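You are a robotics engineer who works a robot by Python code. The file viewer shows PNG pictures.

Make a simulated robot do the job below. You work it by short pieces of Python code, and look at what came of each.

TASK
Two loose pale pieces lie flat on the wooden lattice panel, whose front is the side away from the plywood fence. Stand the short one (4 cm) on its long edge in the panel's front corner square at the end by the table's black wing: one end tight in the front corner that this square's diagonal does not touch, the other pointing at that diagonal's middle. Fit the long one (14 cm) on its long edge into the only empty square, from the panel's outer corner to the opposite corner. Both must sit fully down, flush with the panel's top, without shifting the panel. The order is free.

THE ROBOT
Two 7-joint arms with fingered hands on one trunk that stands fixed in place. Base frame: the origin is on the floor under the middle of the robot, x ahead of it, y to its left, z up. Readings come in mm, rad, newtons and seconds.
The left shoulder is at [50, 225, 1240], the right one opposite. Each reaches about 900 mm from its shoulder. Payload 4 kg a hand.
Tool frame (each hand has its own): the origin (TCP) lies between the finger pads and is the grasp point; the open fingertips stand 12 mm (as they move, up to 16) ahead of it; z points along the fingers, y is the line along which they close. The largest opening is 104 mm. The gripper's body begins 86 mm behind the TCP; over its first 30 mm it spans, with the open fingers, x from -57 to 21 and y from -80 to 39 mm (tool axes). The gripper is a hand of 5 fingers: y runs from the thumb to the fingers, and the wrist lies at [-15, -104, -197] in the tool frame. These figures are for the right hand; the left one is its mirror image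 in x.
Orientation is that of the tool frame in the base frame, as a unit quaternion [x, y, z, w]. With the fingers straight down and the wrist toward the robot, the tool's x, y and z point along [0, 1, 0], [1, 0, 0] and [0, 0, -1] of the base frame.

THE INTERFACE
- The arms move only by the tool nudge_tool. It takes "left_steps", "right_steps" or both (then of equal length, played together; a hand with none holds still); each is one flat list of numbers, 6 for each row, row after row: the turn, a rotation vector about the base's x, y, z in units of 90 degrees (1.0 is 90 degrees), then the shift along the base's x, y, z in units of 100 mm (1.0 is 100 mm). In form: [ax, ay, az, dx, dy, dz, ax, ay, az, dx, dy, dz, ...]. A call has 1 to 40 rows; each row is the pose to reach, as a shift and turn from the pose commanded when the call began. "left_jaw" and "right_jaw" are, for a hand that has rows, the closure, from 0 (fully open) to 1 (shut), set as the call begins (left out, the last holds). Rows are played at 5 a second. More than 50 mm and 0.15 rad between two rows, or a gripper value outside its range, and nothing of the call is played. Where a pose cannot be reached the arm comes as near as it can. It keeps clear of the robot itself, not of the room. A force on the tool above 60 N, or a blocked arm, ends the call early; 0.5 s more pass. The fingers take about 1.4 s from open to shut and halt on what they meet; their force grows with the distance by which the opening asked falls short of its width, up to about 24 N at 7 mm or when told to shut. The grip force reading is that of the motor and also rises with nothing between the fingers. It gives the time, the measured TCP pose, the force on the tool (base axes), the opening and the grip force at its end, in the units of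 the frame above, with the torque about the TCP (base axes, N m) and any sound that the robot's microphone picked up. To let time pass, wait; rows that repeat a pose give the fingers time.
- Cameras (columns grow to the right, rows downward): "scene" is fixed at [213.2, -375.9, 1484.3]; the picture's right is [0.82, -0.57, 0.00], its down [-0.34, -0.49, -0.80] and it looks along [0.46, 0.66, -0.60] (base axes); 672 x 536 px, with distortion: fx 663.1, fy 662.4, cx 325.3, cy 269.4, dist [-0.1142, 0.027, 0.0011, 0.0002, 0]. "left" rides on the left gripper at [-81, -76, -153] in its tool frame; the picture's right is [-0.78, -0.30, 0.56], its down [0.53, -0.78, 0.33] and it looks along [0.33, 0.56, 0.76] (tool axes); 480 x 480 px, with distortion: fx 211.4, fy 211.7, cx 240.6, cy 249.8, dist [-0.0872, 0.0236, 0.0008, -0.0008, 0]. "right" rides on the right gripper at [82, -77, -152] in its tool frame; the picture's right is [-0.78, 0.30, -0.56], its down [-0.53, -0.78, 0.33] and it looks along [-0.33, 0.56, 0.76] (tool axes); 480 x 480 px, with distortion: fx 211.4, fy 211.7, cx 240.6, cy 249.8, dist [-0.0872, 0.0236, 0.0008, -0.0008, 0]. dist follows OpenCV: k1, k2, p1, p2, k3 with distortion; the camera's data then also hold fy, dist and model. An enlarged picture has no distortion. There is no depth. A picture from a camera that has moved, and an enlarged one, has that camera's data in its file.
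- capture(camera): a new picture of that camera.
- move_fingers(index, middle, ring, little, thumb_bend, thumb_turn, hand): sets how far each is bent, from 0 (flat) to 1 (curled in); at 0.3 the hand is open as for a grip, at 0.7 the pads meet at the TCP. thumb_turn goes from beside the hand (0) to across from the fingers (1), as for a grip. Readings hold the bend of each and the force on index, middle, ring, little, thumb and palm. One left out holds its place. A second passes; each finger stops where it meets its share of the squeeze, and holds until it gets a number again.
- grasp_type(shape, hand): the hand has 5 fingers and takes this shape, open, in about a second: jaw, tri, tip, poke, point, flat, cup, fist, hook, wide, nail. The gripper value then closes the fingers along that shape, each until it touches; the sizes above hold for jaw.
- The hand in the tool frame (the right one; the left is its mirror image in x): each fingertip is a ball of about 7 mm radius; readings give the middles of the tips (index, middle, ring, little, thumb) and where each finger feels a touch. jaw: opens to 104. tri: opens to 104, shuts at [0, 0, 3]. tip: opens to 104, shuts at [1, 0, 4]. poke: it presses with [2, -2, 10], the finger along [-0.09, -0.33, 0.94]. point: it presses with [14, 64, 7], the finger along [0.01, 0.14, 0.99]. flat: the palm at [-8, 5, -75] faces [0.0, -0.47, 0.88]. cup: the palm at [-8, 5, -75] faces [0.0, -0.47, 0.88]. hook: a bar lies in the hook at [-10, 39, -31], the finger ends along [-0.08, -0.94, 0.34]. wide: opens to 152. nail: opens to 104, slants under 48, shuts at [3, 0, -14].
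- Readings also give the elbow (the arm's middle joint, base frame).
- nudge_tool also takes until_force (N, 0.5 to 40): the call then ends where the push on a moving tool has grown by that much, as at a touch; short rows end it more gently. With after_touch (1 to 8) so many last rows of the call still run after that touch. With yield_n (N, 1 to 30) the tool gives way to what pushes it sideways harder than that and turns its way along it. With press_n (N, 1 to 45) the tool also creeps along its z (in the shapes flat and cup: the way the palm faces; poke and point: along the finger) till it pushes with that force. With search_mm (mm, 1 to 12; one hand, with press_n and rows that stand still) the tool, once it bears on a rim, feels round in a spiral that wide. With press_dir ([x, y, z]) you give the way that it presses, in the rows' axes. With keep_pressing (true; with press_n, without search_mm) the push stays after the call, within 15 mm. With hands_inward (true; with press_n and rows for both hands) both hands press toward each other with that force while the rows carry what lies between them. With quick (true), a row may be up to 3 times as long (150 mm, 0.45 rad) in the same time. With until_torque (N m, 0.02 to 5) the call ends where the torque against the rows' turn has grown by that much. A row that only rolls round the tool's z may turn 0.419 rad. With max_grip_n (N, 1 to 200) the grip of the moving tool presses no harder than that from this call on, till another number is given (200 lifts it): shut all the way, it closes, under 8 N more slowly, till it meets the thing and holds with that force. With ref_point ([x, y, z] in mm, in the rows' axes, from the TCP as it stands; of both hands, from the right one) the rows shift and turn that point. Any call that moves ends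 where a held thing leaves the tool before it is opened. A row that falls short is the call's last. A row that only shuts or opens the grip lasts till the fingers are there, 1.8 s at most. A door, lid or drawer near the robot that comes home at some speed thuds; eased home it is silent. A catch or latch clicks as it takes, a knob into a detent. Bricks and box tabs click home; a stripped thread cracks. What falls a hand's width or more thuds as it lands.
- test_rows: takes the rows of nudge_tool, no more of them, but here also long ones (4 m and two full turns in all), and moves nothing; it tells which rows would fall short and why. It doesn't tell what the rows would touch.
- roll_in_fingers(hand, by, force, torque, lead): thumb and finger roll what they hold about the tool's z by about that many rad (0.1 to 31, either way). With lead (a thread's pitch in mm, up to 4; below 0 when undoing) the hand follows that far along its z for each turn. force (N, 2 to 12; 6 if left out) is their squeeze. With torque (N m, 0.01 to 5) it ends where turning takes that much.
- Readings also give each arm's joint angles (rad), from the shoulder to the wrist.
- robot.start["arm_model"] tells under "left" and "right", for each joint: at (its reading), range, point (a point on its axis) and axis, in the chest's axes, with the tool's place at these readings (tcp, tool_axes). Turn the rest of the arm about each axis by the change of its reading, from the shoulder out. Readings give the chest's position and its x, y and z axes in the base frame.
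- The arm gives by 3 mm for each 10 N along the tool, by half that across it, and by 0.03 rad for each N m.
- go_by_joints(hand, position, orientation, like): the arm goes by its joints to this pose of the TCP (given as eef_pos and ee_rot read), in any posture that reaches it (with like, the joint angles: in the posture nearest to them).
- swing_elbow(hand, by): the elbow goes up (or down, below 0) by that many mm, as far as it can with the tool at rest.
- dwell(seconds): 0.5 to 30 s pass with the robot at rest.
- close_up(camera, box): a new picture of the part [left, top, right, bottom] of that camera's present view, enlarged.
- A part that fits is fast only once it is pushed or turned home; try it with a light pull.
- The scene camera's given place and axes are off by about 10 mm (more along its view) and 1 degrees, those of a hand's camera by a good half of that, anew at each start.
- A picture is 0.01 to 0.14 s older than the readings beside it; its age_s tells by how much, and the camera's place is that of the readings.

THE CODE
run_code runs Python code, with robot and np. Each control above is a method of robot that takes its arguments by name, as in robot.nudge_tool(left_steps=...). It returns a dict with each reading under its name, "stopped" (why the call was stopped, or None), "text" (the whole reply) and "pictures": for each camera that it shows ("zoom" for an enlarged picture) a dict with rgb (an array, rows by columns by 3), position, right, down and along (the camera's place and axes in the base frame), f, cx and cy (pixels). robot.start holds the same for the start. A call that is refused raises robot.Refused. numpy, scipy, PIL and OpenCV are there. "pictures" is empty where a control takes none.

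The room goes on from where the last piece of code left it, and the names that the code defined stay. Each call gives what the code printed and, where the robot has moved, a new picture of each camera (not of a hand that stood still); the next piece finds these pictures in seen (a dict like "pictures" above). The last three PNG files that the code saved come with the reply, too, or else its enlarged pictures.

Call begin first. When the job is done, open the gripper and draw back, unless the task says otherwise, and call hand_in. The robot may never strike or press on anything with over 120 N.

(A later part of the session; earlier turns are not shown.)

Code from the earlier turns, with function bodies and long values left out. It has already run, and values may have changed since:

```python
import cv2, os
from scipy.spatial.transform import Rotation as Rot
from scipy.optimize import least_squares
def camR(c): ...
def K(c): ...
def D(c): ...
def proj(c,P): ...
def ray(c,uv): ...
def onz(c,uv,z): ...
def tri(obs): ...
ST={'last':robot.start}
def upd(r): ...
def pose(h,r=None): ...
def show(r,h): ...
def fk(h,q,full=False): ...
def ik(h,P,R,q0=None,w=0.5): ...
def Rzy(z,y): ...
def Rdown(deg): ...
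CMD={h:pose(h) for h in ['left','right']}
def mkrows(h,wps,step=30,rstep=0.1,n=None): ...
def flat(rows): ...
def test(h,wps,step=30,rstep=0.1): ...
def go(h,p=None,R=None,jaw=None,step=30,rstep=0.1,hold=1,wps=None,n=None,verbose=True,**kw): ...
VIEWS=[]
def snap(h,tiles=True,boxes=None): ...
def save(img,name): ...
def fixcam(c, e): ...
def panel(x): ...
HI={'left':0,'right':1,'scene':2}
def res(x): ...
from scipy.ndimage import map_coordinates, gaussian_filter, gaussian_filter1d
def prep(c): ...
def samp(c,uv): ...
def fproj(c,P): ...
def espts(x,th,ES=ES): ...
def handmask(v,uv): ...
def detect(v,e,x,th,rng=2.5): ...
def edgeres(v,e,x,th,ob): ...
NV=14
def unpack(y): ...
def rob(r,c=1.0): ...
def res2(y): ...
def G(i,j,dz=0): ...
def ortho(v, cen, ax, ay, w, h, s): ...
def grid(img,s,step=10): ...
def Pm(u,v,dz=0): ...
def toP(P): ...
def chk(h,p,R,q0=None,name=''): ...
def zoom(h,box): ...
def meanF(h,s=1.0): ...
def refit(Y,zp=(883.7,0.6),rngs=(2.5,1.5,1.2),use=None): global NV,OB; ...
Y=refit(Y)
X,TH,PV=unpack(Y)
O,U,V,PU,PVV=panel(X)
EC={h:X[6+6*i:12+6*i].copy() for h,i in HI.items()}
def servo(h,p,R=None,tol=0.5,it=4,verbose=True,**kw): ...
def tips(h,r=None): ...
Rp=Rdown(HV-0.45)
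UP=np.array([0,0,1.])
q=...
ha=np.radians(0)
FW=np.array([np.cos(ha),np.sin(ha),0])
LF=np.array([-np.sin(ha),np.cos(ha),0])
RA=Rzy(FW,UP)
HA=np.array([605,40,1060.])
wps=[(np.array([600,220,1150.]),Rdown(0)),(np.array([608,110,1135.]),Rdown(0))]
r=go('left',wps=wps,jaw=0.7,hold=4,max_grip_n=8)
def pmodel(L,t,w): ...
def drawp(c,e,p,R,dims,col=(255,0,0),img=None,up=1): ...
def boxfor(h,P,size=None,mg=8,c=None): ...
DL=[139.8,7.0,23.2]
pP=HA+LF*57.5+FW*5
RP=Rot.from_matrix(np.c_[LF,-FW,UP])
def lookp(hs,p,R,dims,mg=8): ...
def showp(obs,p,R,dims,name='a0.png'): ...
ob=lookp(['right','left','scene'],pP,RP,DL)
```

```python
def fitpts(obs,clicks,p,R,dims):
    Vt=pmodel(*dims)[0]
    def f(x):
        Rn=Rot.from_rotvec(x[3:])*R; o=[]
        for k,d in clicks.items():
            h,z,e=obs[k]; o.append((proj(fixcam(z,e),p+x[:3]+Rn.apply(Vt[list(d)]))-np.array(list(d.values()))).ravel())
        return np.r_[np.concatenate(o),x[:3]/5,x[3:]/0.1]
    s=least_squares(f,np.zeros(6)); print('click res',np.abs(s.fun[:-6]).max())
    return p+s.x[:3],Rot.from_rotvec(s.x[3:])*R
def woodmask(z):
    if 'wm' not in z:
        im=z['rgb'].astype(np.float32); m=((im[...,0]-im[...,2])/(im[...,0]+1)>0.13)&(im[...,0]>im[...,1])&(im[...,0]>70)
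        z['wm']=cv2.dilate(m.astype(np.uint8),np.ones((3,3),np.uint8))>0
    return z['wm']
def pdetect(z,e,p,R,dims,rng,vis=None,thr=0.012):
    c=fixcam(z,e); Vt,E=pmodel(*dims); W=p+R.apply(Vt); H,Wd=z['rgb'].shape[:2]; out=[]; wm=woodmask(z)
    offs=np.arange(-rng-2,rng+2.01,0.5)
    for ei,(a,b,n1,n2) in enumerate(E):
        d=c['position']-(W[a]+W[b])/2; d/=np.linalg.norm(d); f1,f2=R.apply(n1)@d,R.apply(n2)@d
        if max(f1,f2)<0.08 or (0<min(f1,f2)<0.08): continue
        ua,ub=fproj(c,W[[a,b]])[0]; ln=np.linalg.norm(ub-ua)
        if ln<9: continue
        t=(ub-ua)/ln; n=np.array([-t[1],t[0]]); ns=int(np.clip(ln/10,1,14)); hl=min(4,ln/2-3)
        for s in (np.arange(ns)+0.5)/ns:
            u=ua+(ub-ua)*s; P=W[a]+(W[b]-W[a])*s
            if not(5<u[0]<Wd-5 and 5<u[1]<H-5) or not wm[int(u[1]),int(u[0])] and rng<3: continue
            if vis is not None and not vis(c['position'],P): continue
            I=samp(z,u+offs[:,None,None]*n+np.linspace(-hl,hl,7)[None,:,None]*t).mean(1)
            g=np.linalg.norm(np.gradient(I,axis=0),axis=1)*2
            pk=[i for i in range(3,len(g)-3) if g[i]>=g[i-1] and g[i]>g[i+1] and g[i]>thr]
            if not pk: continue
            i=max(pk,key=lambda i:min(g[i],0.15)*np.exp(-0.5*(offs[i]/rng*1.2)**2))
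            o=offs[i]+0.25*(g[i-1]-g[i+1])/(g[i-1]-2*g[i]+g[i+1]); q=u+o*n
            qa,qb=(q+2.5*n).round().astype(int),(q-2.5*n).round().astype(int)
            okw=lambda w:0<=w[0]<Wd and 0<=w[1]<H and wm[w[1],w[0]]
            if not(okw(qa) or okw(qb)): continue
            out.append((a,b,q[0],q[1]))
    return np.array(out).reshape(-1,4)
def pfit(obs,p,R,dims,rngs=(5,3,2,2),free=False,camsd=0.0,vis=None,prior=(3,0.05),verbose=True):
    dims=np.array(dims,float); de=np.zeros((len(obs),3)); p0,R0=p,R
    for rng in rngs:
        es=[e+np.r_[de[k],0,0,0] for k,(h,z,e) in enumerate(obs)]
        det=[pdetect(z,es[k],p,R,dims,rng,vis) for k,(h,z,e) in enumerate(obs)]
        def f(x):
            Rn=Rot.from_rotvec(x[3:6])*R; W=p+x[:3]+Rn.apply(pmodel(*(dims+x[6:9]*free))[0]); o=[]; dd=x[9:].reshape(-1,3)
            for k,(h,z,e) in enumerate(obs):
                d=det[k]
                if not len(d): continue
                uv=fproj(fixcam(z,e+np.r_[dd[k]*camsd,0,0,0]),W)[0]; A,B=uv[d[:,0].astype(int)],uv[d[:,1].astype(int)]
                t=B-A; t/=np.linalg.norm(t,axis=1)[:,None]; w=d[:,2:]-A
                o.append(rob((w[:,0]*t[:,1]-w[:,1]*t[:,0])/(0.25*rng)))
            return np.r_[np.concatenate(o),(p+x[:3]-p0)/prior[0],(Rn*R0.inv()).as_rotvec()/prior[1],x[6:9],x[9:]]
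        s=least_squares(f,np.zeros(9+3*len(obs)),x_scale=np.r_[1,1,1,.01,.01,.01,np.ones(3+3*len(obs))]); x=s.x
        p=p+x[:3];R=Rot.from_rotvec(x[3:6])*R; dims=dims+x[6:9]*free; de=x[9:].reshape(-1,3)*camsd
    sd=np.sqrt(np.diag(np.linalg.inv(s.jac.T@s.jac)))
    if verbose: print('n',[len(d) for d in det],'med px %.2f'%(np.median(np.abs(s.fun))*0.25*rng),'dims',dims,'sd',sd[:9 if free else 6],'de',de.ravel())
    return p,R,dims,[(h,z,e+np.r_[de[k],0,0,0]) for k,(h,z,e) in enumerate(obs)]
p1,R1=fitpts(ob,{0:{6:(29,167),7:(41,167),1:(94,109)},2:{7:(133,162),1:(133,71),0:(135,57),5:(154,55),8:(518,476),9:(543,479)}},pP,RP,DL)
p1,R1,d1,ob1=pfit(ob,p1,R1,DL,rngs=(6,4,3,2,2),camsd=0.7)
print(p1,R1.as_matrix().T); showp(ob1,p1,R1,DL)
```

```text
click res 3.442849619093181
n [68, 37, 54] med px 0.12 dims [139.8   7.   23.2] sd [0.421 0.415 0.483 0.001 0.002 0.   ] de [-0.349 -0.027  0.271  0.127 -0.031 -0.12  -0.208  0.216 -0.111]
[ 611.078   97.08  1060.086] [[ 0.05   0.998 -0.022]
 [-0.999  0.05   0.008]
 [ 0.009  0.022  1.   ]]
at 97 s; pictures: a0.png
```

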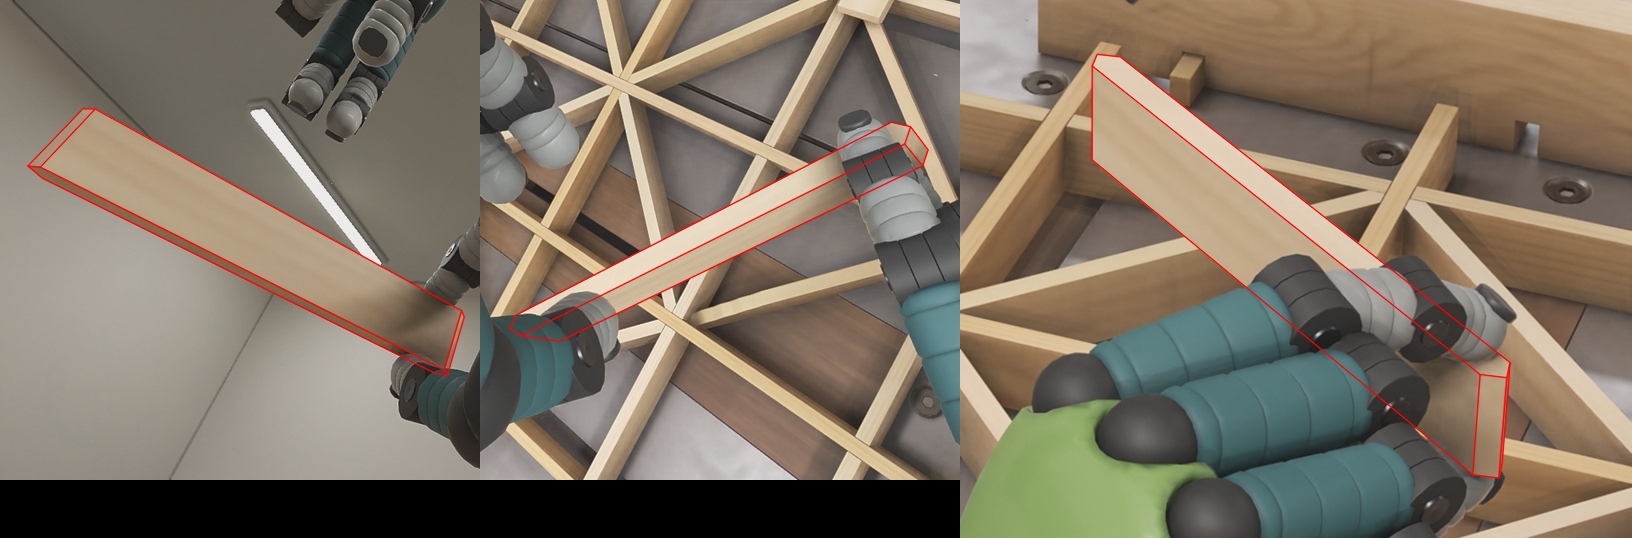

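```python
Rflat=Rot.from_matrix(np.c_[U,-UP,V])
obs=[(VIEWS[k]['h'],z,VIEWS[k]['e']) for k in (0,2,5,7,9,13) for z in VIEWS[k]['z']]
pl,Rl,dl,_=pfit(obs,Pm(86.2,145.7,3.5),Rot.from_rotvec([0,0,-0.008])*Rflat,DL,rngs=(3,2,1.5,1.5),free=True); print(toP(pl),dl)
obs=[(VIEWS[k]['h'],z,VIEWS[k]['e']) for k in (1,8,9,12,2,13) for z in VIEWS[k]['z']]
ps,Rs,ds,_=pfit(obs,Pm(317.3,93.6,3.5),Rflat,[39.8,7,23.2],rngs=(3,2,1.5,1.5),free=True); print(toP(ps),ds,(Rs*Rflat.inv()).as_rotvec())
print('diag',(PU-TH)*np.sqrt(2))
M=R1.as_matrix(); RB=Rzy(-M[:,2],-M[:,1]); gB=p1+M[:,2]*(3.0+3.8)
r=go('left',gB+M[:,2]*25,RB,hold=3)
r=go('left',gB,RB,step=5,hold=4,until_force=3)
print(R1.inv().apply(pose('left')[0]+pose('left')[1].apply(np.array(r['left_fingertips'])[[0,1,4]])-p1))
z=zoom('right',[100,140,280,320])
```

```text
n [0, 0, 0, 0, 14, 38, 0, 0, 0, 0, 0, 0, 0, 55, 0, 0, 0, 0, 0, 0, 0, 0, 22, 0, 0, 22, 18, 0, 0, 0, 0, 38, 24, 0, 0, 0, 55, 4, 0, 3, 0, 0, 0, 0, 0, 49, 29] med px 0.04 dims [139.83    6.801  23.619] sd [0.031 0.028 0.046 0.002 0.004 0.001 0.052 0.052 0.076] de [0. 0. 0. 0. 0. 0. 0. 0. 0. 0. 0. 0. 0. 0. 0. 0. 0. 0. 0. 0. 0. 0. 0. 0. 0. 0. 0. 0. 0. 0. 0. 0. 0. 0. 0. 0. 0. 0. 0. 0. 0. 0. 0. 0. 0. 0. 0. 0. 0.
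 0. 0. 0. 0. 0. 0. 0. 0. 0. 0. 0. 0. 0. 0. 0. 0. 0. 0. 0. 0. 0. 0. 0. 0. 0. 0. 0. 0. 0. 0. 0. 0. 0. 0. 0. 0. 0. 0. 0. 0. 0. 0. 0. 0. 0. 0. 0. 0. 0.
 0. 0. 0. 0. 0. 0. 0. 0. 0. 0. 0. 0. 0. 0. 0. 0. 0. 0. 0. 0. 0. 0. 0. 0. 0. 0. 0. 0. 0. 0. 0. 0. 0. 0. 0. 0. 0. 0. 0. 0. 0. 0. 0.]
[ 86.037 145.649   3.702] [139.83    6.801  23.619]
n [0, 0, 0, 23, 0, 0, 0, 0, 0, 0, 0, 0, 22, 14, 0, 0, 0, 0, 0, 0, 0, 0, 36, 0, 0, 0, 0, 0, 0, 0, 0, 30, 0, 0, 0, 0, 0, 0, 33, 0, 0, 0, 0, 0, 0, 0, 22] med px 0.01 dims [39.761  6.734 23.558] sd [0.055 0.03  0.08  0.005 0.006 0.003 0.096 0.089 0.095] de [0. 0. 0. 0. 0. 0. 0. 0. 0. 0. 0. 0. 0. 0. 0. 0. 0. 0. 0. 0. 0. 0. 0. 0. 0. 0. 0. 0. 0. 0. 0. 0. 0. 0. 0. 0. 0. 0. 0. 0. 0. 0. 0. 0. 0. 0. 0. 0. 0.
 0. 0. 0. 0. 0. 0. 0. 0. 0. 0. 0. 0. 0. 0. 0. 0. 0. 0. 0. 0. 0. 0. 0. 0. 0. 0. 0. 0. 0. 0. 0. 0. 0. 0. 0. 0. 0. 0. 0. 0. 0. 0. 0. 0. 0. 0. 0. 0. 0.
 0. 0. 0. 0. 0. 0. 0. 0. 0. 0. 0. 0. 0. 0. 0. 0. 0. 0. 0. 0. 0. 0. 0. 0. 0. 0. 0. 0. 0. 0. 0. 0. 0. 0. 0. 0. 0. 0. 0. 0. 0. 0. 0.]
[317.219  93.693   3.666] [39.761  6.734 23.558] [-0.002 -0.001 -0.006]
diag 140.24118648197
left t 97.7 stop: None pos [ 610.2   98.2 1092.6] err [-1.176  0.427  0.723] rerr [ 0.001  0.004 -0.001] F [-0.1, -0.4, 0.3] open 32.4 gf 0.1 [0.1, 0.0, 0.0, 0.1, 0.0, 0.1]
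   > left joints allow a turn about the tool's z of: [2.443, -2.443]
left t 99.7 stop: None pos [ 610.3   96.8 1068.1] err [-0.842 -0.428  1.216] rerr [ 0.001  0.004 -0.001] F [-0.6, 0.5, -0.7] open 32.4 gf 0.0 [0.0, 0.1, 0.1, 0.0, 0.1, 0.0]
   > left joints allow a turn about the tool's z of: [2.443, -2.443]
[[-10.905 -22.45    3.8  ]
 [  7.996 -20.66    4.12 ]
 [ -0.082  25.645   3.996]]
at 100 s; pictures: scene, left, 253_zoom.png
```

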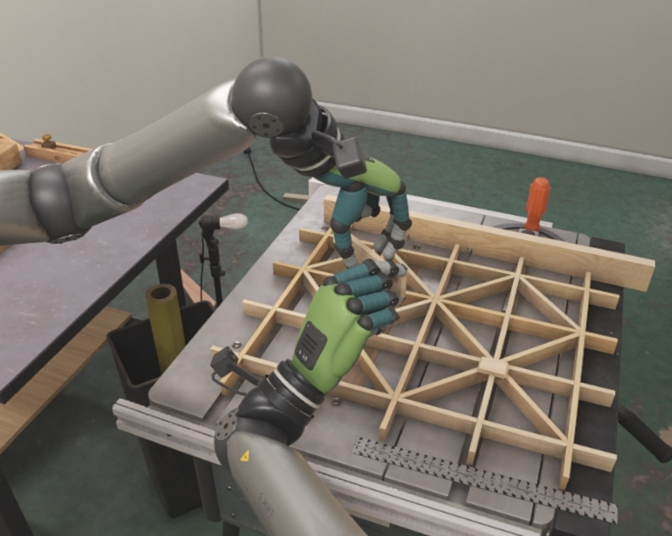

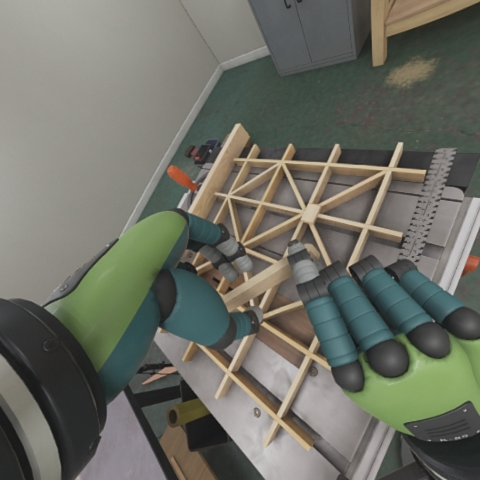

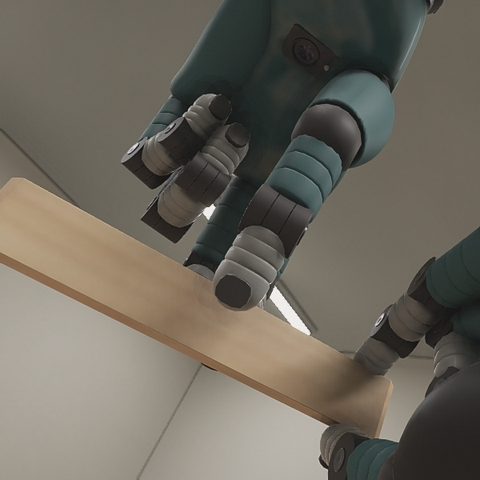

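```python
DL=[139.75,6.8,23.4]; DS=[39.7,6.8,23.4]
r=go('left',gB+FW*0.8,RB,jaw=0.87,hold=4)
print(R1.inv().apply(pose('left')[0]+pose('left')[1].apply(np.array(r['left_fingertips'])[[0,1,4]])-p1))
r=go('left',jaw=1.0,hold=7,max_grip_n=7)
print(r['left_fingertips'],r['left_touch'],r['left_mean force'],r['right_mean force'],r['right_finger forces'])
z=zoom('right',[100,140,280,320])
```

```text
left t 101.7 stop: None pos [ 612.    97.4 1066.6] err [ 0.058  0.172 -0.284] rerr [ 0.001  0.004 -0.001] F [0.3, 0.3, 0.8] open 13.2 gf 0.0 [0.0, 0.0, 0.0, 0.0, 0.0, 0.0]
   > left joints allow a turn about the tool's z of: [2.443, -2.443]
[[ -8.283 -15.031   2.466]
 [  9.317 -15.541   2.776]
 [  0.03   13.161   3.583]]
left t 103.7 stop: None pos [ 612.    97.3 1066.5] err [ 0.058  0.072 -0.384] rerr [ 0.001  0.004 -0.001] F [0.8, 0.0, 0.2] open 3.0 gf 6.6 [2.8, 3.5, 0.0, 0.0, 6.5, 0.0]
   > left joints allow a turn about the tool's z of: [2.443, -2.443]
[[-9.6, 8.3, 3.7], [8.6, 8.3, 4.2], [24.5, -6.7, -64.3], [36.5, -7.4, -68.8], [0.2, -9.9, 3.2]] [[-8.8, 2.4, 3.8], [9.3, 2.1, 3.8], None, None, [0.2, -6.0, 2.6]] [-0.08, -0.11, -0.07] [0.0, 0.05, 0.02] [8.6, 0.1, 0.0, 0.2, 8.6, 0.1]
at 104 s; pictures: scene, right, left, 257_zoom.png
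```

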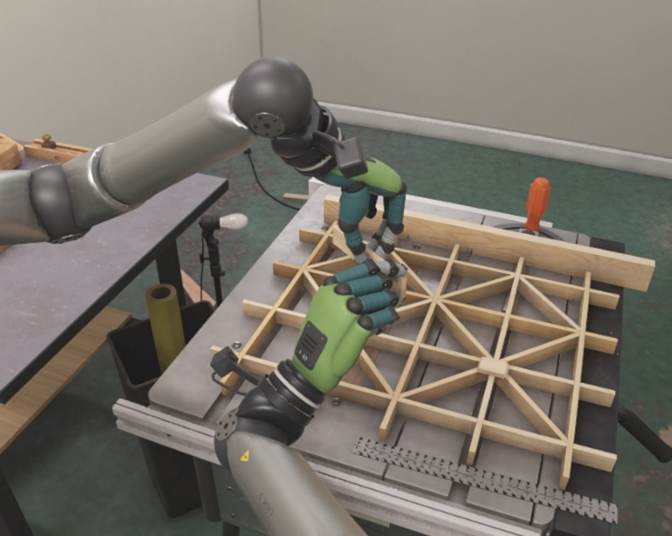

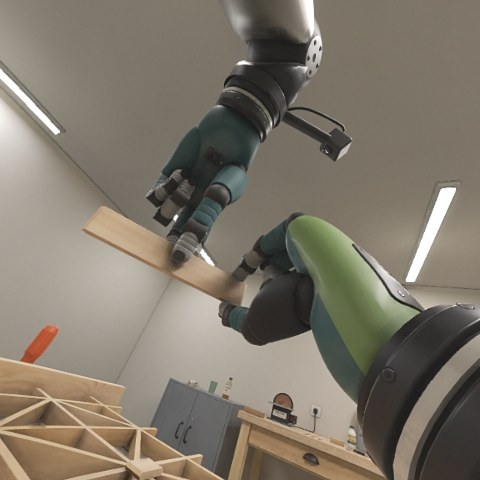

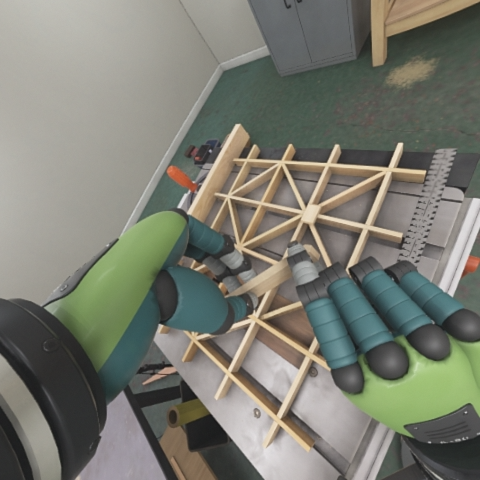

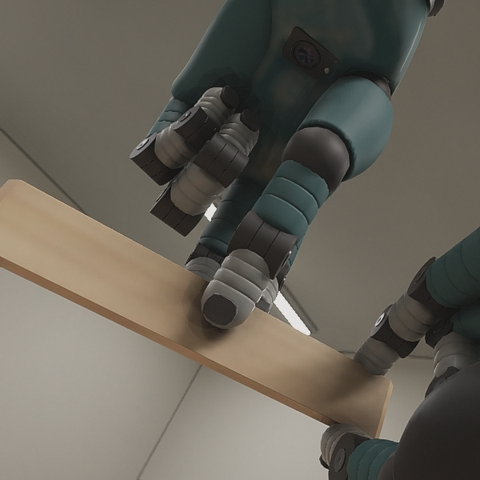

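```python
r=go('right',jaw=0.6,hold=5)
r=go('right',HA-LF*35-FW*5,step=8,hold=4)
print(ST['last']['left_finger forces'])
ob=lookp(['right','left','scene'],p1,R1,DL)
p2,R2,d2,ob2=pfit(ob,p1,R1,DL,rngs=(8,6,4,3,2,2),camsd=0.7)
print(p2,R2.as_matrix().T); showp(ob2,p2,R2,DL)
pl_,Rl_=CMD['left']; inh=(Rl_.inv().apply(p2-pl_),Rl_.inv()*R2); print(inh[0],inh[1].as_matrix().T)
```

```text
right t 106.1 stop: None pos [ 605.5   40.9 1060. ] err [0.5 0.9 0. ] rerr [0.    0.    0.004] F [-0.4, 1.2, -0.8] open 41.4 gf 0.2 [0.1, 0.0, 0.0, 0.1, 0.0, 0.0]
   > right joints allow a turn about the tool's z of: [1.745, -2.967]
right t 108.0 stop: None pos [ 600.2    4.7 1060. ] err [ 0.2 -0.3  0. ] rerr [-0.     0.002  0.002] F [0.9, 1.0, 0.4] open 41.4 gf 0.1 [0.0, 0.0, 0.0, 0.0, 0.1, 0.0]
   > right joints allow a turn about the tool's z of: [1.92, -3.316]
[3.0, 3.8, 0.1, 0.0, 7.0, 0.0]
n [69, 38, 37] med px 0.18 dims [139.75   6.8   23.4 ] sd [0.445 0.446 0.495 0.001 0.002 0.001] de [ 0.044 -0.374  1.434  0.906  1.083  0.456 -0.21  -0.207  0.112]
[ 610.592   96.543 1060.179] [[ 0.023  0.998 -0.052]
 [-0.999  0.024  0.023]
 [ 0.024  0.052  0.998]]
[-0.603 -1.257  6.73 ] [[ 0.999 -0.027  0.03 ]
 [-0.027 -1.    -0.014]
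 [ 0.031  0.013 -0.999]]
at 108 s; pictures: scene, right, a0.png
```

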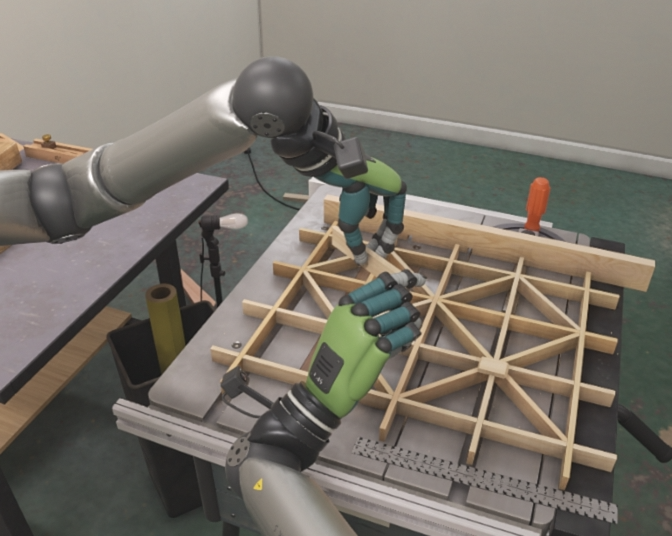

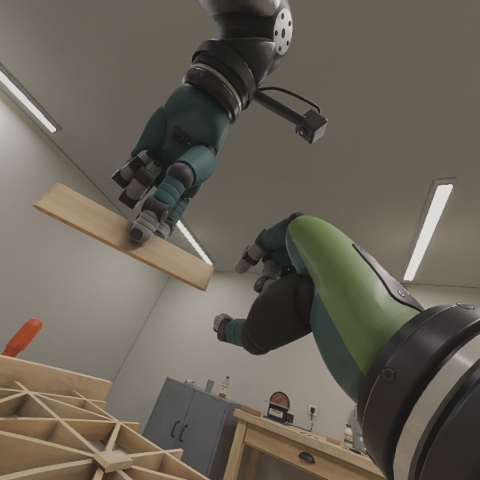

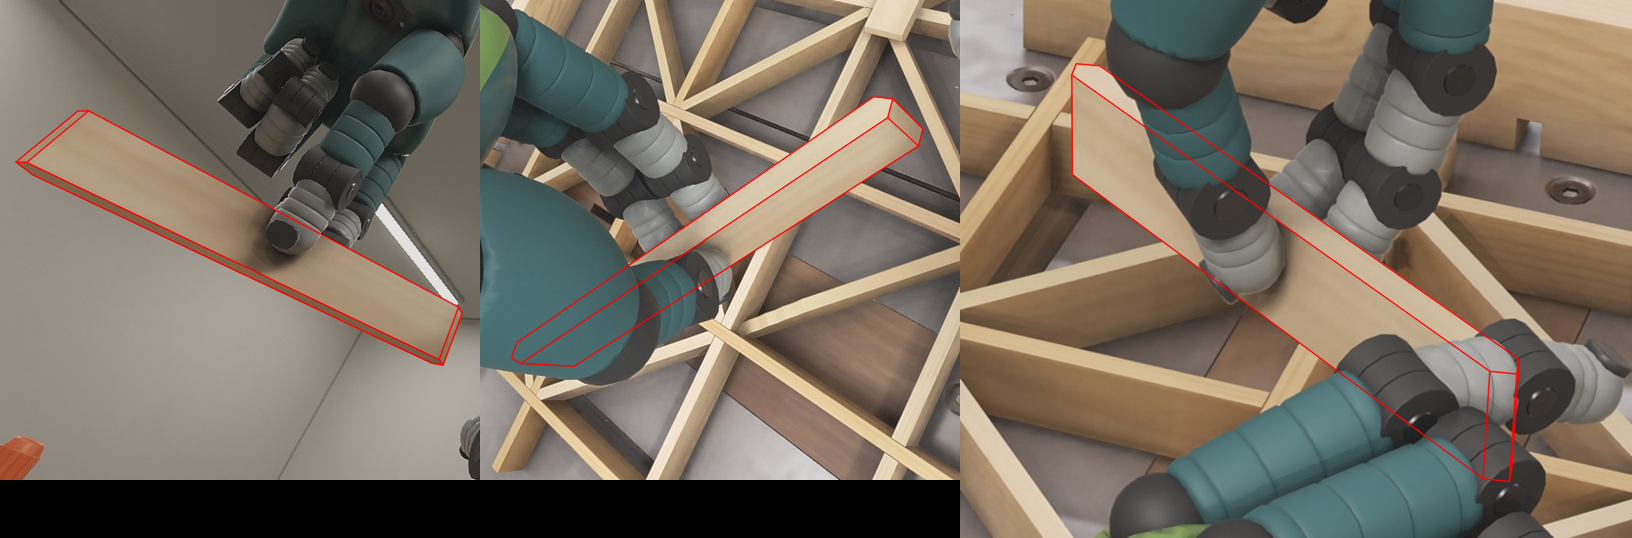

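```python
DG=(U+V)/np.sqrt(2); NG=np.cross(UP,DG); RT=Rot.from_matrix(np.c_[DG,NG,UP]); CT=Pm(PU/2,PVV/2,0)
def handfor(p,R,inh):
    Rh=R*inh[1].inv(); return p-Rh.apply(inh[0]),Rh
# right hand backs away first
go('right',wps=[(np.array([620,-90,1080.]),RA)],hold=0)
pw,Rw=np.array([690,20,960.]),Rdown(60)
wps=[(np.array([660,-60,1060.]),Rot.from_rotvec((Rw*RA.inv()).as_rotvec()*0.6)*RA),(np.array([680,-40,1000.]),Rw)]
test('right',wps+[(pw,Rw)])
ph,Rh=handfor(CT+UP*(11.7+25),RT,inh)
wl=[(np.array([590,190,1030.]),Rdown(-50)),(ph+UP*40,Rh),(ph,Rh)]
test('left',wl)
r=go('left',wps=wl,step=15,rstep=0.07,hold=3)
r=go('right',wps=wps,hold=2)
```

```text
right t 109.3 stop: None pos [ 619.3  -89.6 1081.7] err [-0.7  0.4  1.7] rerr [0.    0.004 0.004] F [0.1, -0.6, 0.3] open 41.4 gf 0.1 [0.0, 0.0, 0.0, 0.0, 0.1, 0.1]
   > right joints allow a turn about the tool's z of: [2.269, -4.887]
every row is in reach
right fingertips at the last pose, as now bent (base frame): [[704.0, 44.0, 956.0], [696.0, 11.0, 1007.0], [708.0, 1.0, 1016.0], [717.0, -5.0, 1022.0], [676.0, -5.0, 957.0]]
every row is in reach
left fingertips at the last pose, as now bent (base frame): [[561.0, 190.0, 923.0], [579.0, 187.0, 924.0], [595.0, 196.0, 993.0], [607.0, 194.0, 999.0], [574.0, 206.0, 924.0]]
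left t 115.7 stop: None pos [572.9 195.1 926.2] err [ 2.171 -1.215 -0.805] rerr [0.003 0.001 0.005] F [-0.2, 0.8, -0.4] open 3.0 gf 6.7 [3.1, 3.7, 0.0, 0.1, 6.9, 0.1]
   > left joints allow a turn about the tool's z of: [1.92, -2.793]
right t 120.2 stop: None pos [ 680.5  -39.7 1000.1] err [0.5 0.3 0.1] rerr [ 0.001  0.002 -0.005] F [0.8, 0.5, -0.2] open 41.5 gf 0.0 [0.0, 0.0, 0.1, 0.1, 0.1, 0.0]
   > right joints allow a turn about the tool's z of: [0.175, -0.698]
at 120 s; pictures: scene, right, left
```

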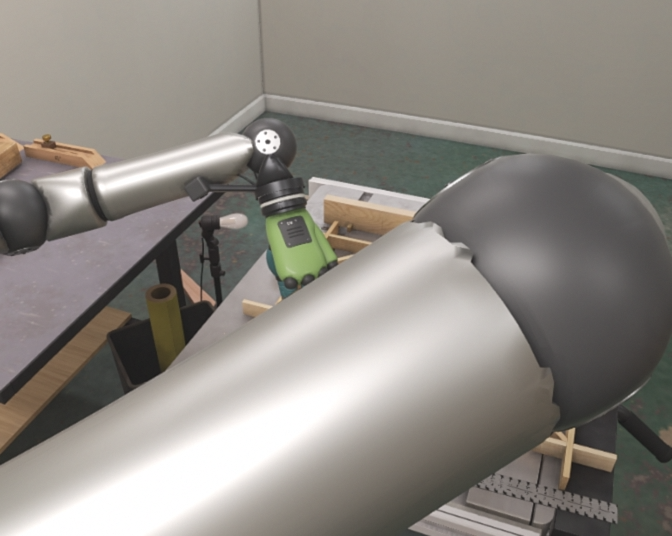

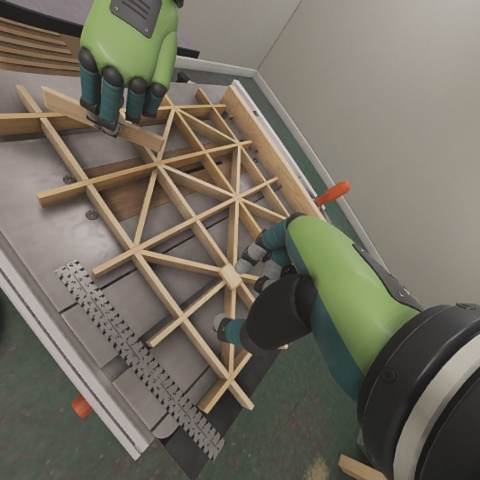

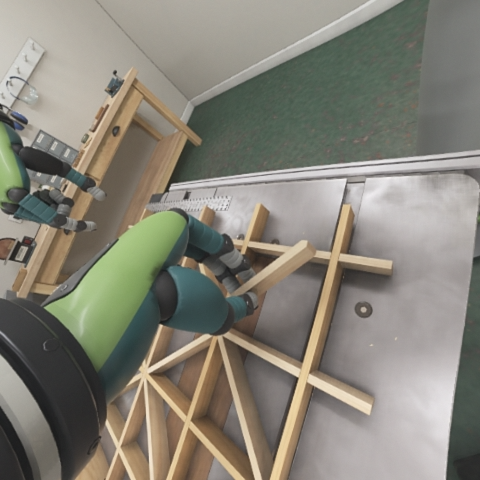

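```python
print(ST['last']['right_joint angles'],ST['last']['right_elbow'],ST['last']['left_joint angles'],ST['last']['left_elbow'])
for k in (8,9,10,11): print(VIEWS[k]['q'])
chk('right',[680,-40,1000],Rw,VIEWS[9]['q'])
chk('right',[690,20,960],Rw,VIEWS[9]['q'])
```

```text
[1.936, 0.169, -2.529, 1.108, -0.14, 0.557, 2.183] [378.3, -274.7, 1349.2] [0.922, 0.588, -0.749, 1.269, 1.573, -1.597, -1.337] [298.4, 408.6, 1072.9]
[1.222, 0.436, -1.134, 1.379, 0.782, -1.278, 0.721]
[1.208, 0.337, -1.098, 1.124, 1.183, -1.077, -0.129]
[1.196, 0.297, -1.03, 0.93, 1.573, -1.309, -1.019]
[1.178, 0.101, -1.166, 1.182, 1.244, -1.105, -0.293]
 right [ 1.237  0.327 -1.048  1.116  1.35  -1.18  -0.417] err 0.0 0.000 margin 0.73 elbow [ 372. -321. 1138.] wrist [ 641. -138. 1197.]
 right [ 1.22   0.167 -1.084  0.947  1.299 -1.093 -0.435] err 0.0 0.000 margin 0.57 elbow [ 380. -266. 1129.] wrist [ 651.  -78. 1157.]
at 120 s; pictures: none, as the robot has not moved
```

```python
go('right',[640,-170,1090],Rdown(50),hold=1)
qa=np.array(ST['last']['right_joint angles']); print(qa)
qb=chk('right',[640,-170,1090],Rdown(50),VIEWS[9]['q'])
for s in np.linspace(0,1,9):
    P,Rt,pts,ax=fk('right',qa+(qb-qa)*s,True); print(P.round(),'cam',(P+Rt@[82,-77,-152]).round(),'elbow',pts[3].round())
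```

```text
right t 121.9 stop: None pos [ 641.5 -170.8 1091.5] err [ 1.5 -0.8  1.5] rerr [-0.001 -0.002 -0.002] F [-0.3, -0.3, 0.7] open 41.5 gf 0.1 [0.0, 0.1, 0.0, 0.0, 0.0, 0.1]
   > right joints allow a turn about the tool's z of: [0.175, -1.396]
[ 2.164  0.579 -2.419  1.442 -0.635  0.614  2.583]
 right [ 1.283  0.67  -0.961  1.443  1.413 -1.322 -0.217] err 0.0 0.000 margin 0.69 elbow [ 326. -430. 1170.] wrist [ 584. -260. 1287.]
[ 641. -170. 1091.] cam [ 528. -177. 1243.] elbow [ 308. -406. 1395.]
[ 675.  -87. 1133.] cam [ 532. -141. 1243.] elbow [ 321. -407. 1368.]
[ 712.  -48. 1183.] cam [ 545. -109. 1246.] elbow [ 332. -409. 1340.]
[ 748.  -52. 1218.] cam [ 566.  -88. 1252.] elbow [ 339. -411. 1311.]
[ 773.  -83. 1221.] cam [ 587.  -81. 1256.] elbow [ 343. -414. 1282.]
[ 776. -121. 1193.] cam [ 599.  -89. 1251.] elbow [ 344. -417. 1253.]
[ 751. -148. 1149.] cam [ 592. -107. 1242.] elbow [ 341. -421. 1225.]
[ 703. -163. 1110.] cam [ 565. -134. 1237.] elbow [ 335. -425. 1197.]
[ 640. -170. 1090.] cam [ 528. -176. 1242.] elbow [ 326. -430. 1170.]
at 122 s; pictures: scene, right
```

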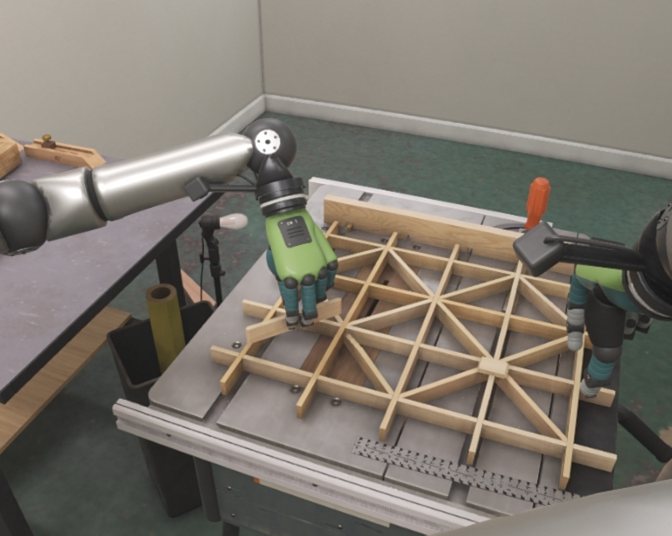

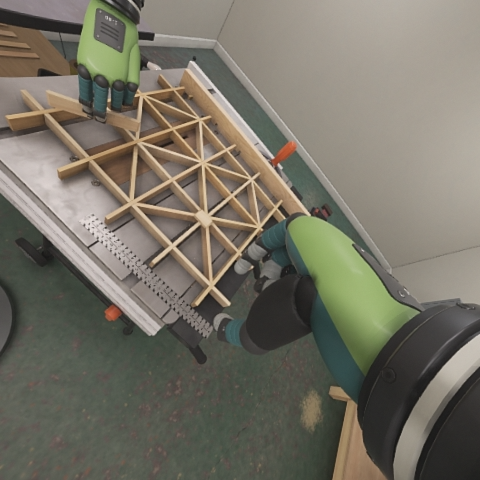

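```python
r=upd(robot.go_by_joints(hand='right',position=[640,-170,1090],orientation=[float(a) for a in Rdown(50).as_quat()],like=[float(a) for a in qb]))
print(r['stopped'],r['right_joint angles'],pose('right')[0]); CMD['right']=(np.array([640,-170,1090.]),Rdown(50))
r=go('right',[700,30,950],Rdown(60),hold=4); print(r['right_joint angles'])
```

```text
None [1.276, 0.667, -0.948, 1.445, 1.403, -1.328, -0.22] [ 640.1 -169.3 1091.5]
right t 128.4 stop: None pos [699.5  27.5 949.3] err [-0.5 -2.5 -0.7] rerr [-0.003 -0.003 -0.003] F [-0.4, -0.2, 0.4] open 41.5 gf 0.0 [0.1, 0.0, 0.1, 0.1, 0.0, 0.1]
   > right joints allow a turn about the tool's z of: [1.92, -0.349]
[1.215, 0.11, -1.054, 0.846, 1.278, -1.08, -0.489]
at 128 s; pictures: scene, right
```

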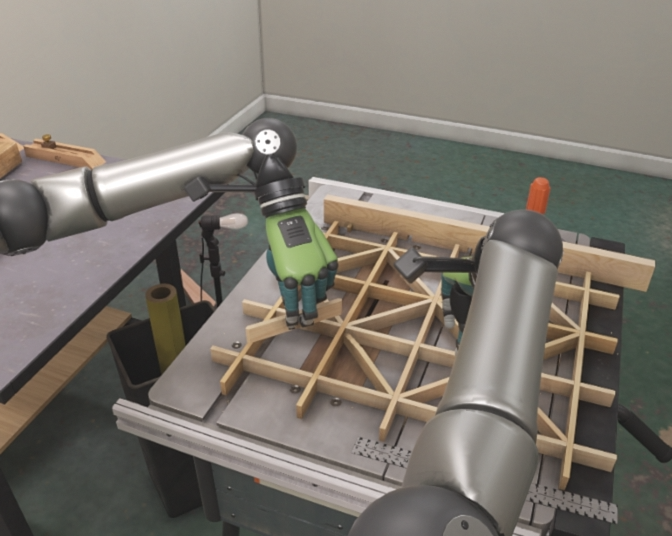

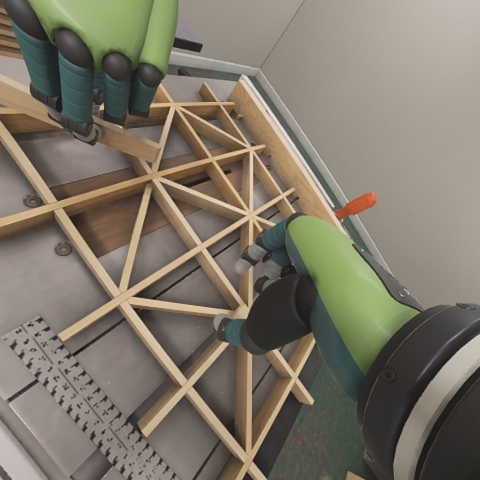

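```python
def prep(c):
    if 'g2' not in c:
        im=c['rgb'].astype(np.float32); m=gaussian_filter(im.mean(2),12)+10
        c['g2']=np.stack([gaussian_filter(im[:,:,k],0.8)/m for k in range(3)])
    return c['g2']
Y=refit(Y,rngs=(1.2,))
X,TH,PV=unpack(Y); O,U,V,PU,PVV=panel(X); ZT=O[2]
EC={h:X[6+6*i:12+6*i].copy() for h,i in HI.items()}
for k in range(NV): VIEWS[k]['e']=EC[VIEWS[k]['h']]+PV[k]
DG=(U+V)/np.sqrt(2); NG=np.cross(UP,DG); RT=Rot.from_matrix(np.c_[DG,NG,UP]); CT=Pm(PU/2,PVV/2,0)
obs=[(VIEWS[k]['h'],z,VIEWS[k]['e']) for k in (0,2,5,7,9,13) for z in VIEWS[k]['z']]
pl,Rl,dl,_=pfit(obs,Pm(86.0,145.7,3.6),Rl,DL,rngs=(2,1.5,1.5),free=True,verbose=False); print(toP(pl),dl,'diag',(PU-TH)*np.sqrt(2))
obs=[(VIEWS[k]['h'],z,VIEWS[k]['e']) for k in (1,8,9,12,2,13) for z in VIEWS[k]['z']]
ps,Rs,ds,_=pfit(obs,Pm(317.2,93.7,3.6),Rs,DS,rngs=(2,1.5,1.5),free=True,verbose=False); print(toP(ps),ds)
def regcam(h,zs,full,e0=None,rngs=(2.5,1.5,1.0),psd=(1.0,0.003)):
    v={'h':h,'full':full,'z':zs}; e=EC[h].copy() if e0 is None else e0.copy()
    for rng in rngs:
        ob=detect(v,e,X,TH,rng)
        s=least_squares(lambda x:np.r_[rob(edgeres(v,x,X,TH,ob)/(0.1*rng)),(x-EC[h])/np.repeat(psd,3)],e,x_scale=np.r_[1,1,1,.003,.003,.003]); e=s.x
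    return e,len(ob),np.median(np.abs(s.fun))*0.1*rng
ELAST={}
def measure(p,R,dims,hs=('left','right','scene'),rngs=(8,5,3,2,1.5),focus=None,name='a0.png',ends=True,prior=(3,0.05)):
    obs=[];sh=[]
    for h in hs:
        full=robot.capture(camera=h)['pictures'][h]
        W=p+R.apply(pmodel(*dims)[0]); cen=p if focus is None else focus
        wide=zoom(h,boxfor(h,[cen],size=260 if h!='scene' else 230,c=full))
        zs=[]
        if h=='scene' or not ends: zs.append(zoom(h,boxfor(h,W,mg=10,c=full)))
        else:
            for sgn in (-1,1):
                Q=p+R.apply([sgn*(dims[0]/2-15),0,-5]); uv=proj(fixcam(full,EC[h]),Q)
                if handmask({'h':h},uv)[0] or uv.min()<10 or uv.max()>470: continue
                zs.append(zoom(h,boxfor(h,[Q],size=100,c=full)))
        e,n,md=regcam(h,[wide]+zs,full); ELAST[h]=e
        print(h,'reg n',n,'med %.3f'%md,'de',(e-EC[h])*[1,1,1,1e3,1e3,1e3])
        obs+=[(h,z,e) for z in zs]; sh+=[(h,z,e) for z in zs]
        if h!='scene': obs.append((h,wide,e))
    p,R,d,_=pfit(obs,p,R,dims,rngs=rngs,camsd=0.03,verbose=False,prior=prior)
    ims=[drawp(z,e,p,R,dims) for h,z,e in sh]; ims=[cv2.resize(i,None,fx=480/i.shape[0],fy=480/i.shape[0]) for i in ims]
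    save(np.hstack(ims),name); ST['obs']=obs
    return p,R
def rep(p,R,dims=None,C=None):
    dims=DL if dims is None else dims; C=CT if C is None else C
    f=lambda x:RT.inv().apply(p+R.apply(x)-C)
    print(' centre',f([0,0,0]),' roll,pitch,yaw deg',np.degrees((RT.inv()*R).as_rotvec()))
    for s in(-1,1): print(' end',s,'bottom tip',f([s*dims[0]/2,0,-dims[2]/2]),'top tip',f([s*dims[0]/2,0,dims[2]/2]))
def pred(h,inh): return CMD[h][0]+CMD[h][1].apply(inh[0]),CMD[h][1]*inh[1]
def inhand(h,p,R): return (CMD[h][1].inv().apply(p-CMD[h][0]),CMD[h][1].inv()*R)
pm_,Rm_=measure(*pred('left',inh),DL); rep(pm_,Rm_)
```

```text
[496.961 212.228 883.554  -0.982 106.199 106.217] -56.27423206505877 6.979230992174253
[[ -1.67    0.326   1.139  -2.483   3.729  -8.618]
 [  7.835  -4.523  -2.536   5.121   1.227  -4.165]
 [  6.085  -3.634  -4.095 -19.015  -4.815  -3.654]]
0.027327568981909356 [188, 144, 189, 87, 72, 143, 175, 130, 133, 164, 113, 100, 147, 234, 65]
[[-0.596 -0.804 -0.093  0.89  -0.51   0.745]
 [ 0.034 -0.02  -0.023 -0.218 -0.055 -0.042]
 [ 0.191 -0.374 -0.278 -0.066  0.107  0.759]]
[ 86.041 145.648   3.7  ] [139.801   6.799  23.601] diag 140.31842137051373
[317.195  93.701   3.652] [39.855  6.811 23.484]
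left reg n 43 med 0.031 de [-0.846 -0.002  0.738 -0.835 -1.59   0.646]
right reg n 102 med 0.044 de [ 0.013  0.486  1.198 -0.277 -0.204  0.384]
scene reg n 127 med 0.018 de [ 0.084 -0.217 -0.013  0.028 -0.019 -0.225]
 centre [ 3.335 -0.49  34.858]  roll,pitch,yaw deg [-1.395  0.007  2.348]
 end -1 bottom tip [-66.477  -3.638  23.204] top tip [-66.486  -3.068  46.597]
 end 1 bottom tip [73.156  2.088 23.118] top tip [73.147  2.657 46.511]
at 128 s; pictures: a0.png
```

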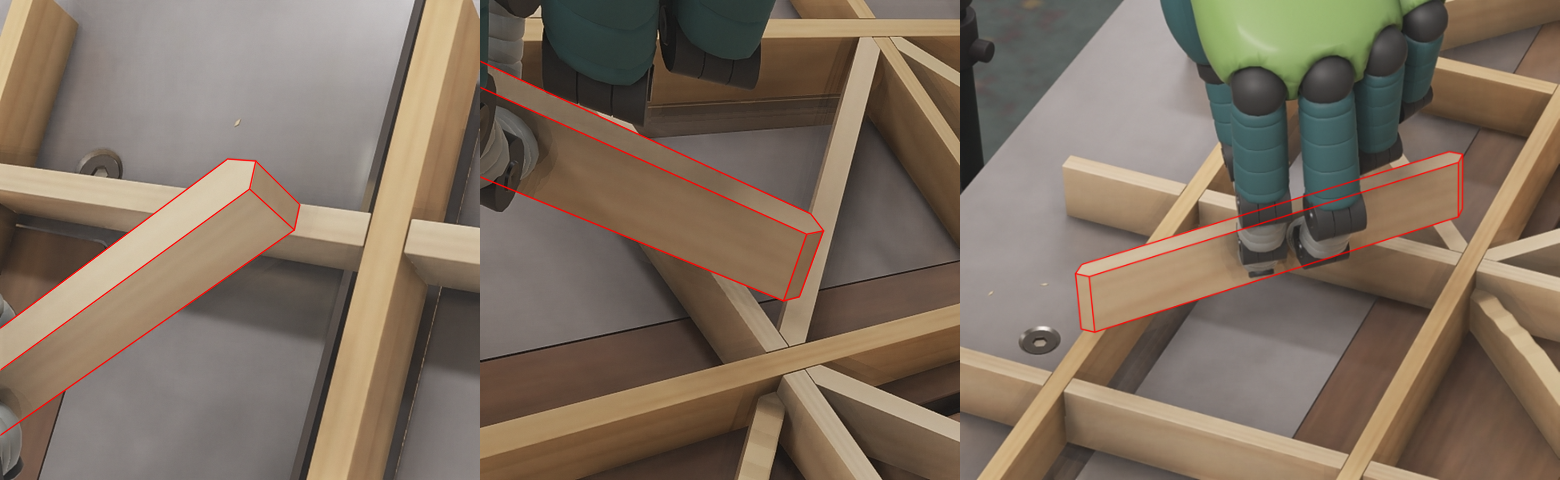

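```python
DL=[139.8,6.8,23.5]; DS=[39.8,6.8,23.5]
def tgt(a,n,zb,pitch=0,yaw=0,roll=0,dims=None,C=None):
    dims=DL if dims is None else dims; C=CT if C is None else C
    return C+DG*a+NG*n+UP*(zb+dims[2]/2), RT*Rot.from_rotvec(np.radians([roll,pitch,yaw]))
inh=inhand('left',pm_,Rm_); print(inh[0],inh[1].as_matrix().T)
r=go('left',*handfor(*tgt(0,0,6),inh),step=4,rstep=0.01,hold=5)
pm_,Rm_=measure(*pred('left',inh),DL,rngs=(6,4,2,1.5)); rep(pm_,Rm_)
```

```text
[ 2.695 -0.894  8.668] [[ 0.997 -0.068  0.03 ]
 [-0.068 -0.998  0.009]
 [ 0.03  -0.011 -0.999]]
left t 130.5 stop: None pos [568.  198.5 910.4] err [0.493 1.131 0.521] rerr [-0.001  0.001 -0.002] F [0.7, -0.8, -0.1] open 3.7 gf 7.1 [2.7, 4.0, 0.1, 0.0, 6.4, 0.0]
   > left joints allow a turn about the tool's z of: [1.745, -2.793]
left reg n 40 med 0.025 de [ 0.102  0.303  0.295 -2.078 -1.836  0.589]
right reg n 104 med 0.042 de [-0.172  0.372  1.053  0.118 -0.943  0.537]
scene reg n 127 med 0.017 de [ 0.047 -0.237 -0.128  0.006 -0.018 -0.138]
 centre [-1.119  1.117 18.627]  roll,pitch,yaw deg [-0.081 -0.037 -0.224]
 end -1 bottom tip [-71.011   1.374   6.832] top tip [-71.026   1.407  30.332]
 end 1 bottom tip [68.788  0.826  6.922] top tip [68.773  0.859 30.422]
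at 131 s; pictures: scene, left
```

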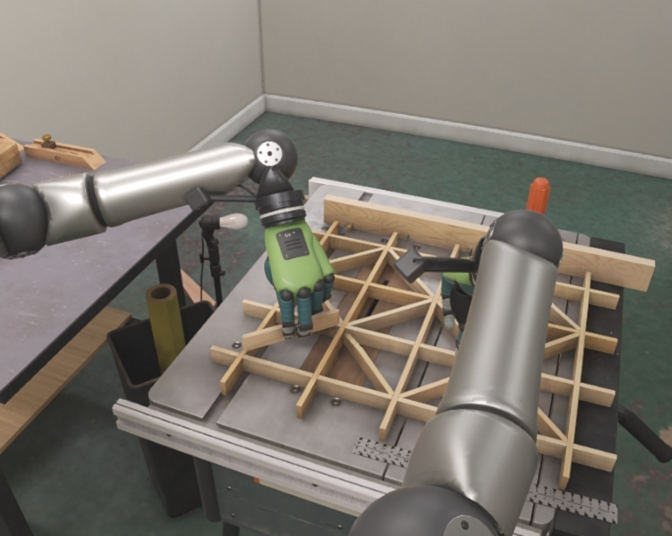

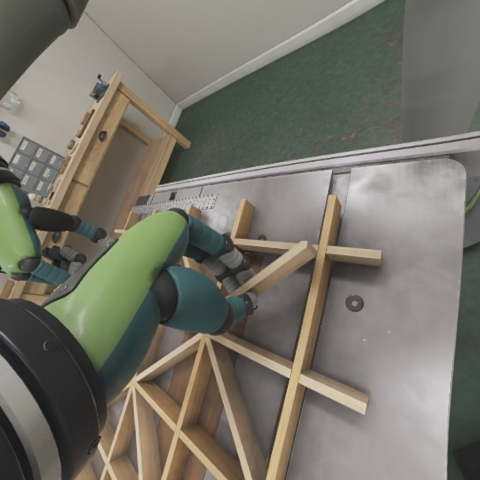

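```python
import io,contextlib
def quiet(f,*a,**k):
    with contextlib.redirect_stdout(io.StringIO()): return f(*a,**k)
def st(p,R,C=None,dims=None):
    dims=DL if dims is None else dims; C=CT if C is None else C
    return np.r_[RT.inv().apply(p-C)-[0,0,dims[2]/2],np.degrees((RT.inv()*R).as_rotvec())]
def nud(h,d,rot=(0,0,0),about=None,**kw):
    p,R=CMD[h]; dR=Rot.from_rotvec(RT.apply(np.radians(rot))); about=p if about is None else about
    kw.setdefault('hold',5); kw.setdefault('verbose',False)
    return go(h,about+dR.apply(p-about)+RT.apply(d),dR*R,**kw)
for i in range(4):
    s0=st(pm_,Rm_); d=np.array([0,0,5.0-i*0.7])-s0[:3]; rot=-s0[3:] if i==0 else np.zeros(3)
    inh=inhand('left',pm_,Rm_)
    r=nud('left',d,rot,about=pm_)
    pm_,Rm_=quiet(measure,*pred('left',inh),DL,rngs=(5,3,2,1.5)); s1=st(pm_,Rm_)
    print('cmd',d,rot,'got',s1-s0,'now',s1,'read',RT.inv().apply(pose('left')[0]-CMD['left'][0]))
```

```text
cmd [ 1.119 -1.117 -1.877] [0.081 0.037 0.224] got [ 1.857 -0.82  -2.017  0.019 -0.003  0.002] now [ 0.738  0.297  4.859 -0.062 -0.039 -0.222] read [ 0.543  1.398 -0.3  ]
cmd [-0.738 -0.297 -0.559] [0. 0. 0.] got [-1.23  -1.136 -0.171 -0.023 -0.005 -0.008] now [-0.492 -0.839  4.688 -0.085 -0.044 -0.23 ] read [0.907 0.499 0.459]
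cmd [ 0.492  0.839 -1.088] [0. 0. 0.] got [ 0.434  0.839 -1.026 -0.056 -0.017 -0.022] now [-0.059 -0.     3.663 -0.141 -0.061 -0.251] read [-0.526  0.797  1.748]
cmd [ 0.059  0.    -0.763] [0. 0. 0.] got [-0.009 -0.035 -1.047  0.085  0.014  0.022] now [-0.068 -0.035  2.615 -0.057 -0.048 -0.23 ] read [ 0.689 -0.479  0.31 ]
at 136 s; pictures: scene, left
```

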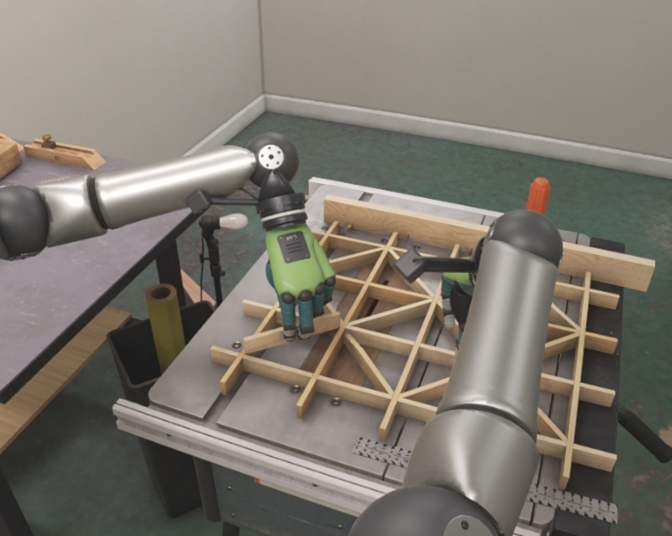

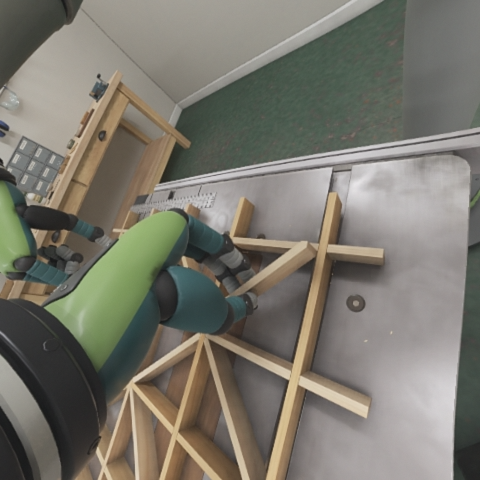

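```python
def step(d,rot=(0,0,0),h='left',dims=None,C=None,**kw):
    global pm_,Rm_,inh
    dims=DL if dims is None else dims
    s0=st(pm_,Rm_,C,dims); inh=inhand(h,pm_,Rm_)
    r=nud(h,np.array(d,float),np.array(rot,float),about=pm_,**kw)
    pm_,Rm_=quiet(measure,*pred(h,inh),dims,rngs=(5,3,2,1.5)); s1=st(pm_,Rm_,C,dims)
    print('cmd',np.array(d),np.array(rot),'got',s1-s0,'\n    now',s1,'F',RT.inv().apply(r.get(h+'_mean force',r[h+'_wrist_force'])),r['stopped'],r[h+'_finger forces'])
    return s1
s1=step([0,0,0],[0,0,0.9])
s1=step([-s1[0],-s1[1],0],[0,0,-s1[5]])
```

```text
cmd [0 0 0] [0.  0.  0.9] got [-0.022  0.034 -0.053 -0.074 -0.026  0.969] 
    now [-0.09  -0.001  2.562 -0.131 -0.073  0.739] F [0.184 0.149 0.14 ] None [2.7, 4.0, 0.0, 0.0, 6.4, 0.0]
cmd [0.09  0.001 0.   ] [ 0.     0.    -0.739] got [ 0.038 -0.025 -0.001  0.083  0.019 -0.464] 
    now [-0.052 -0.027  2.561 -0.048 -0.055  0.275] F [ 0.098  0.325 -0.01 ] None [2.6, 4.0, 0.0, 0.0, 6.5, 0.0]
at 138 s; pictures: scene
```

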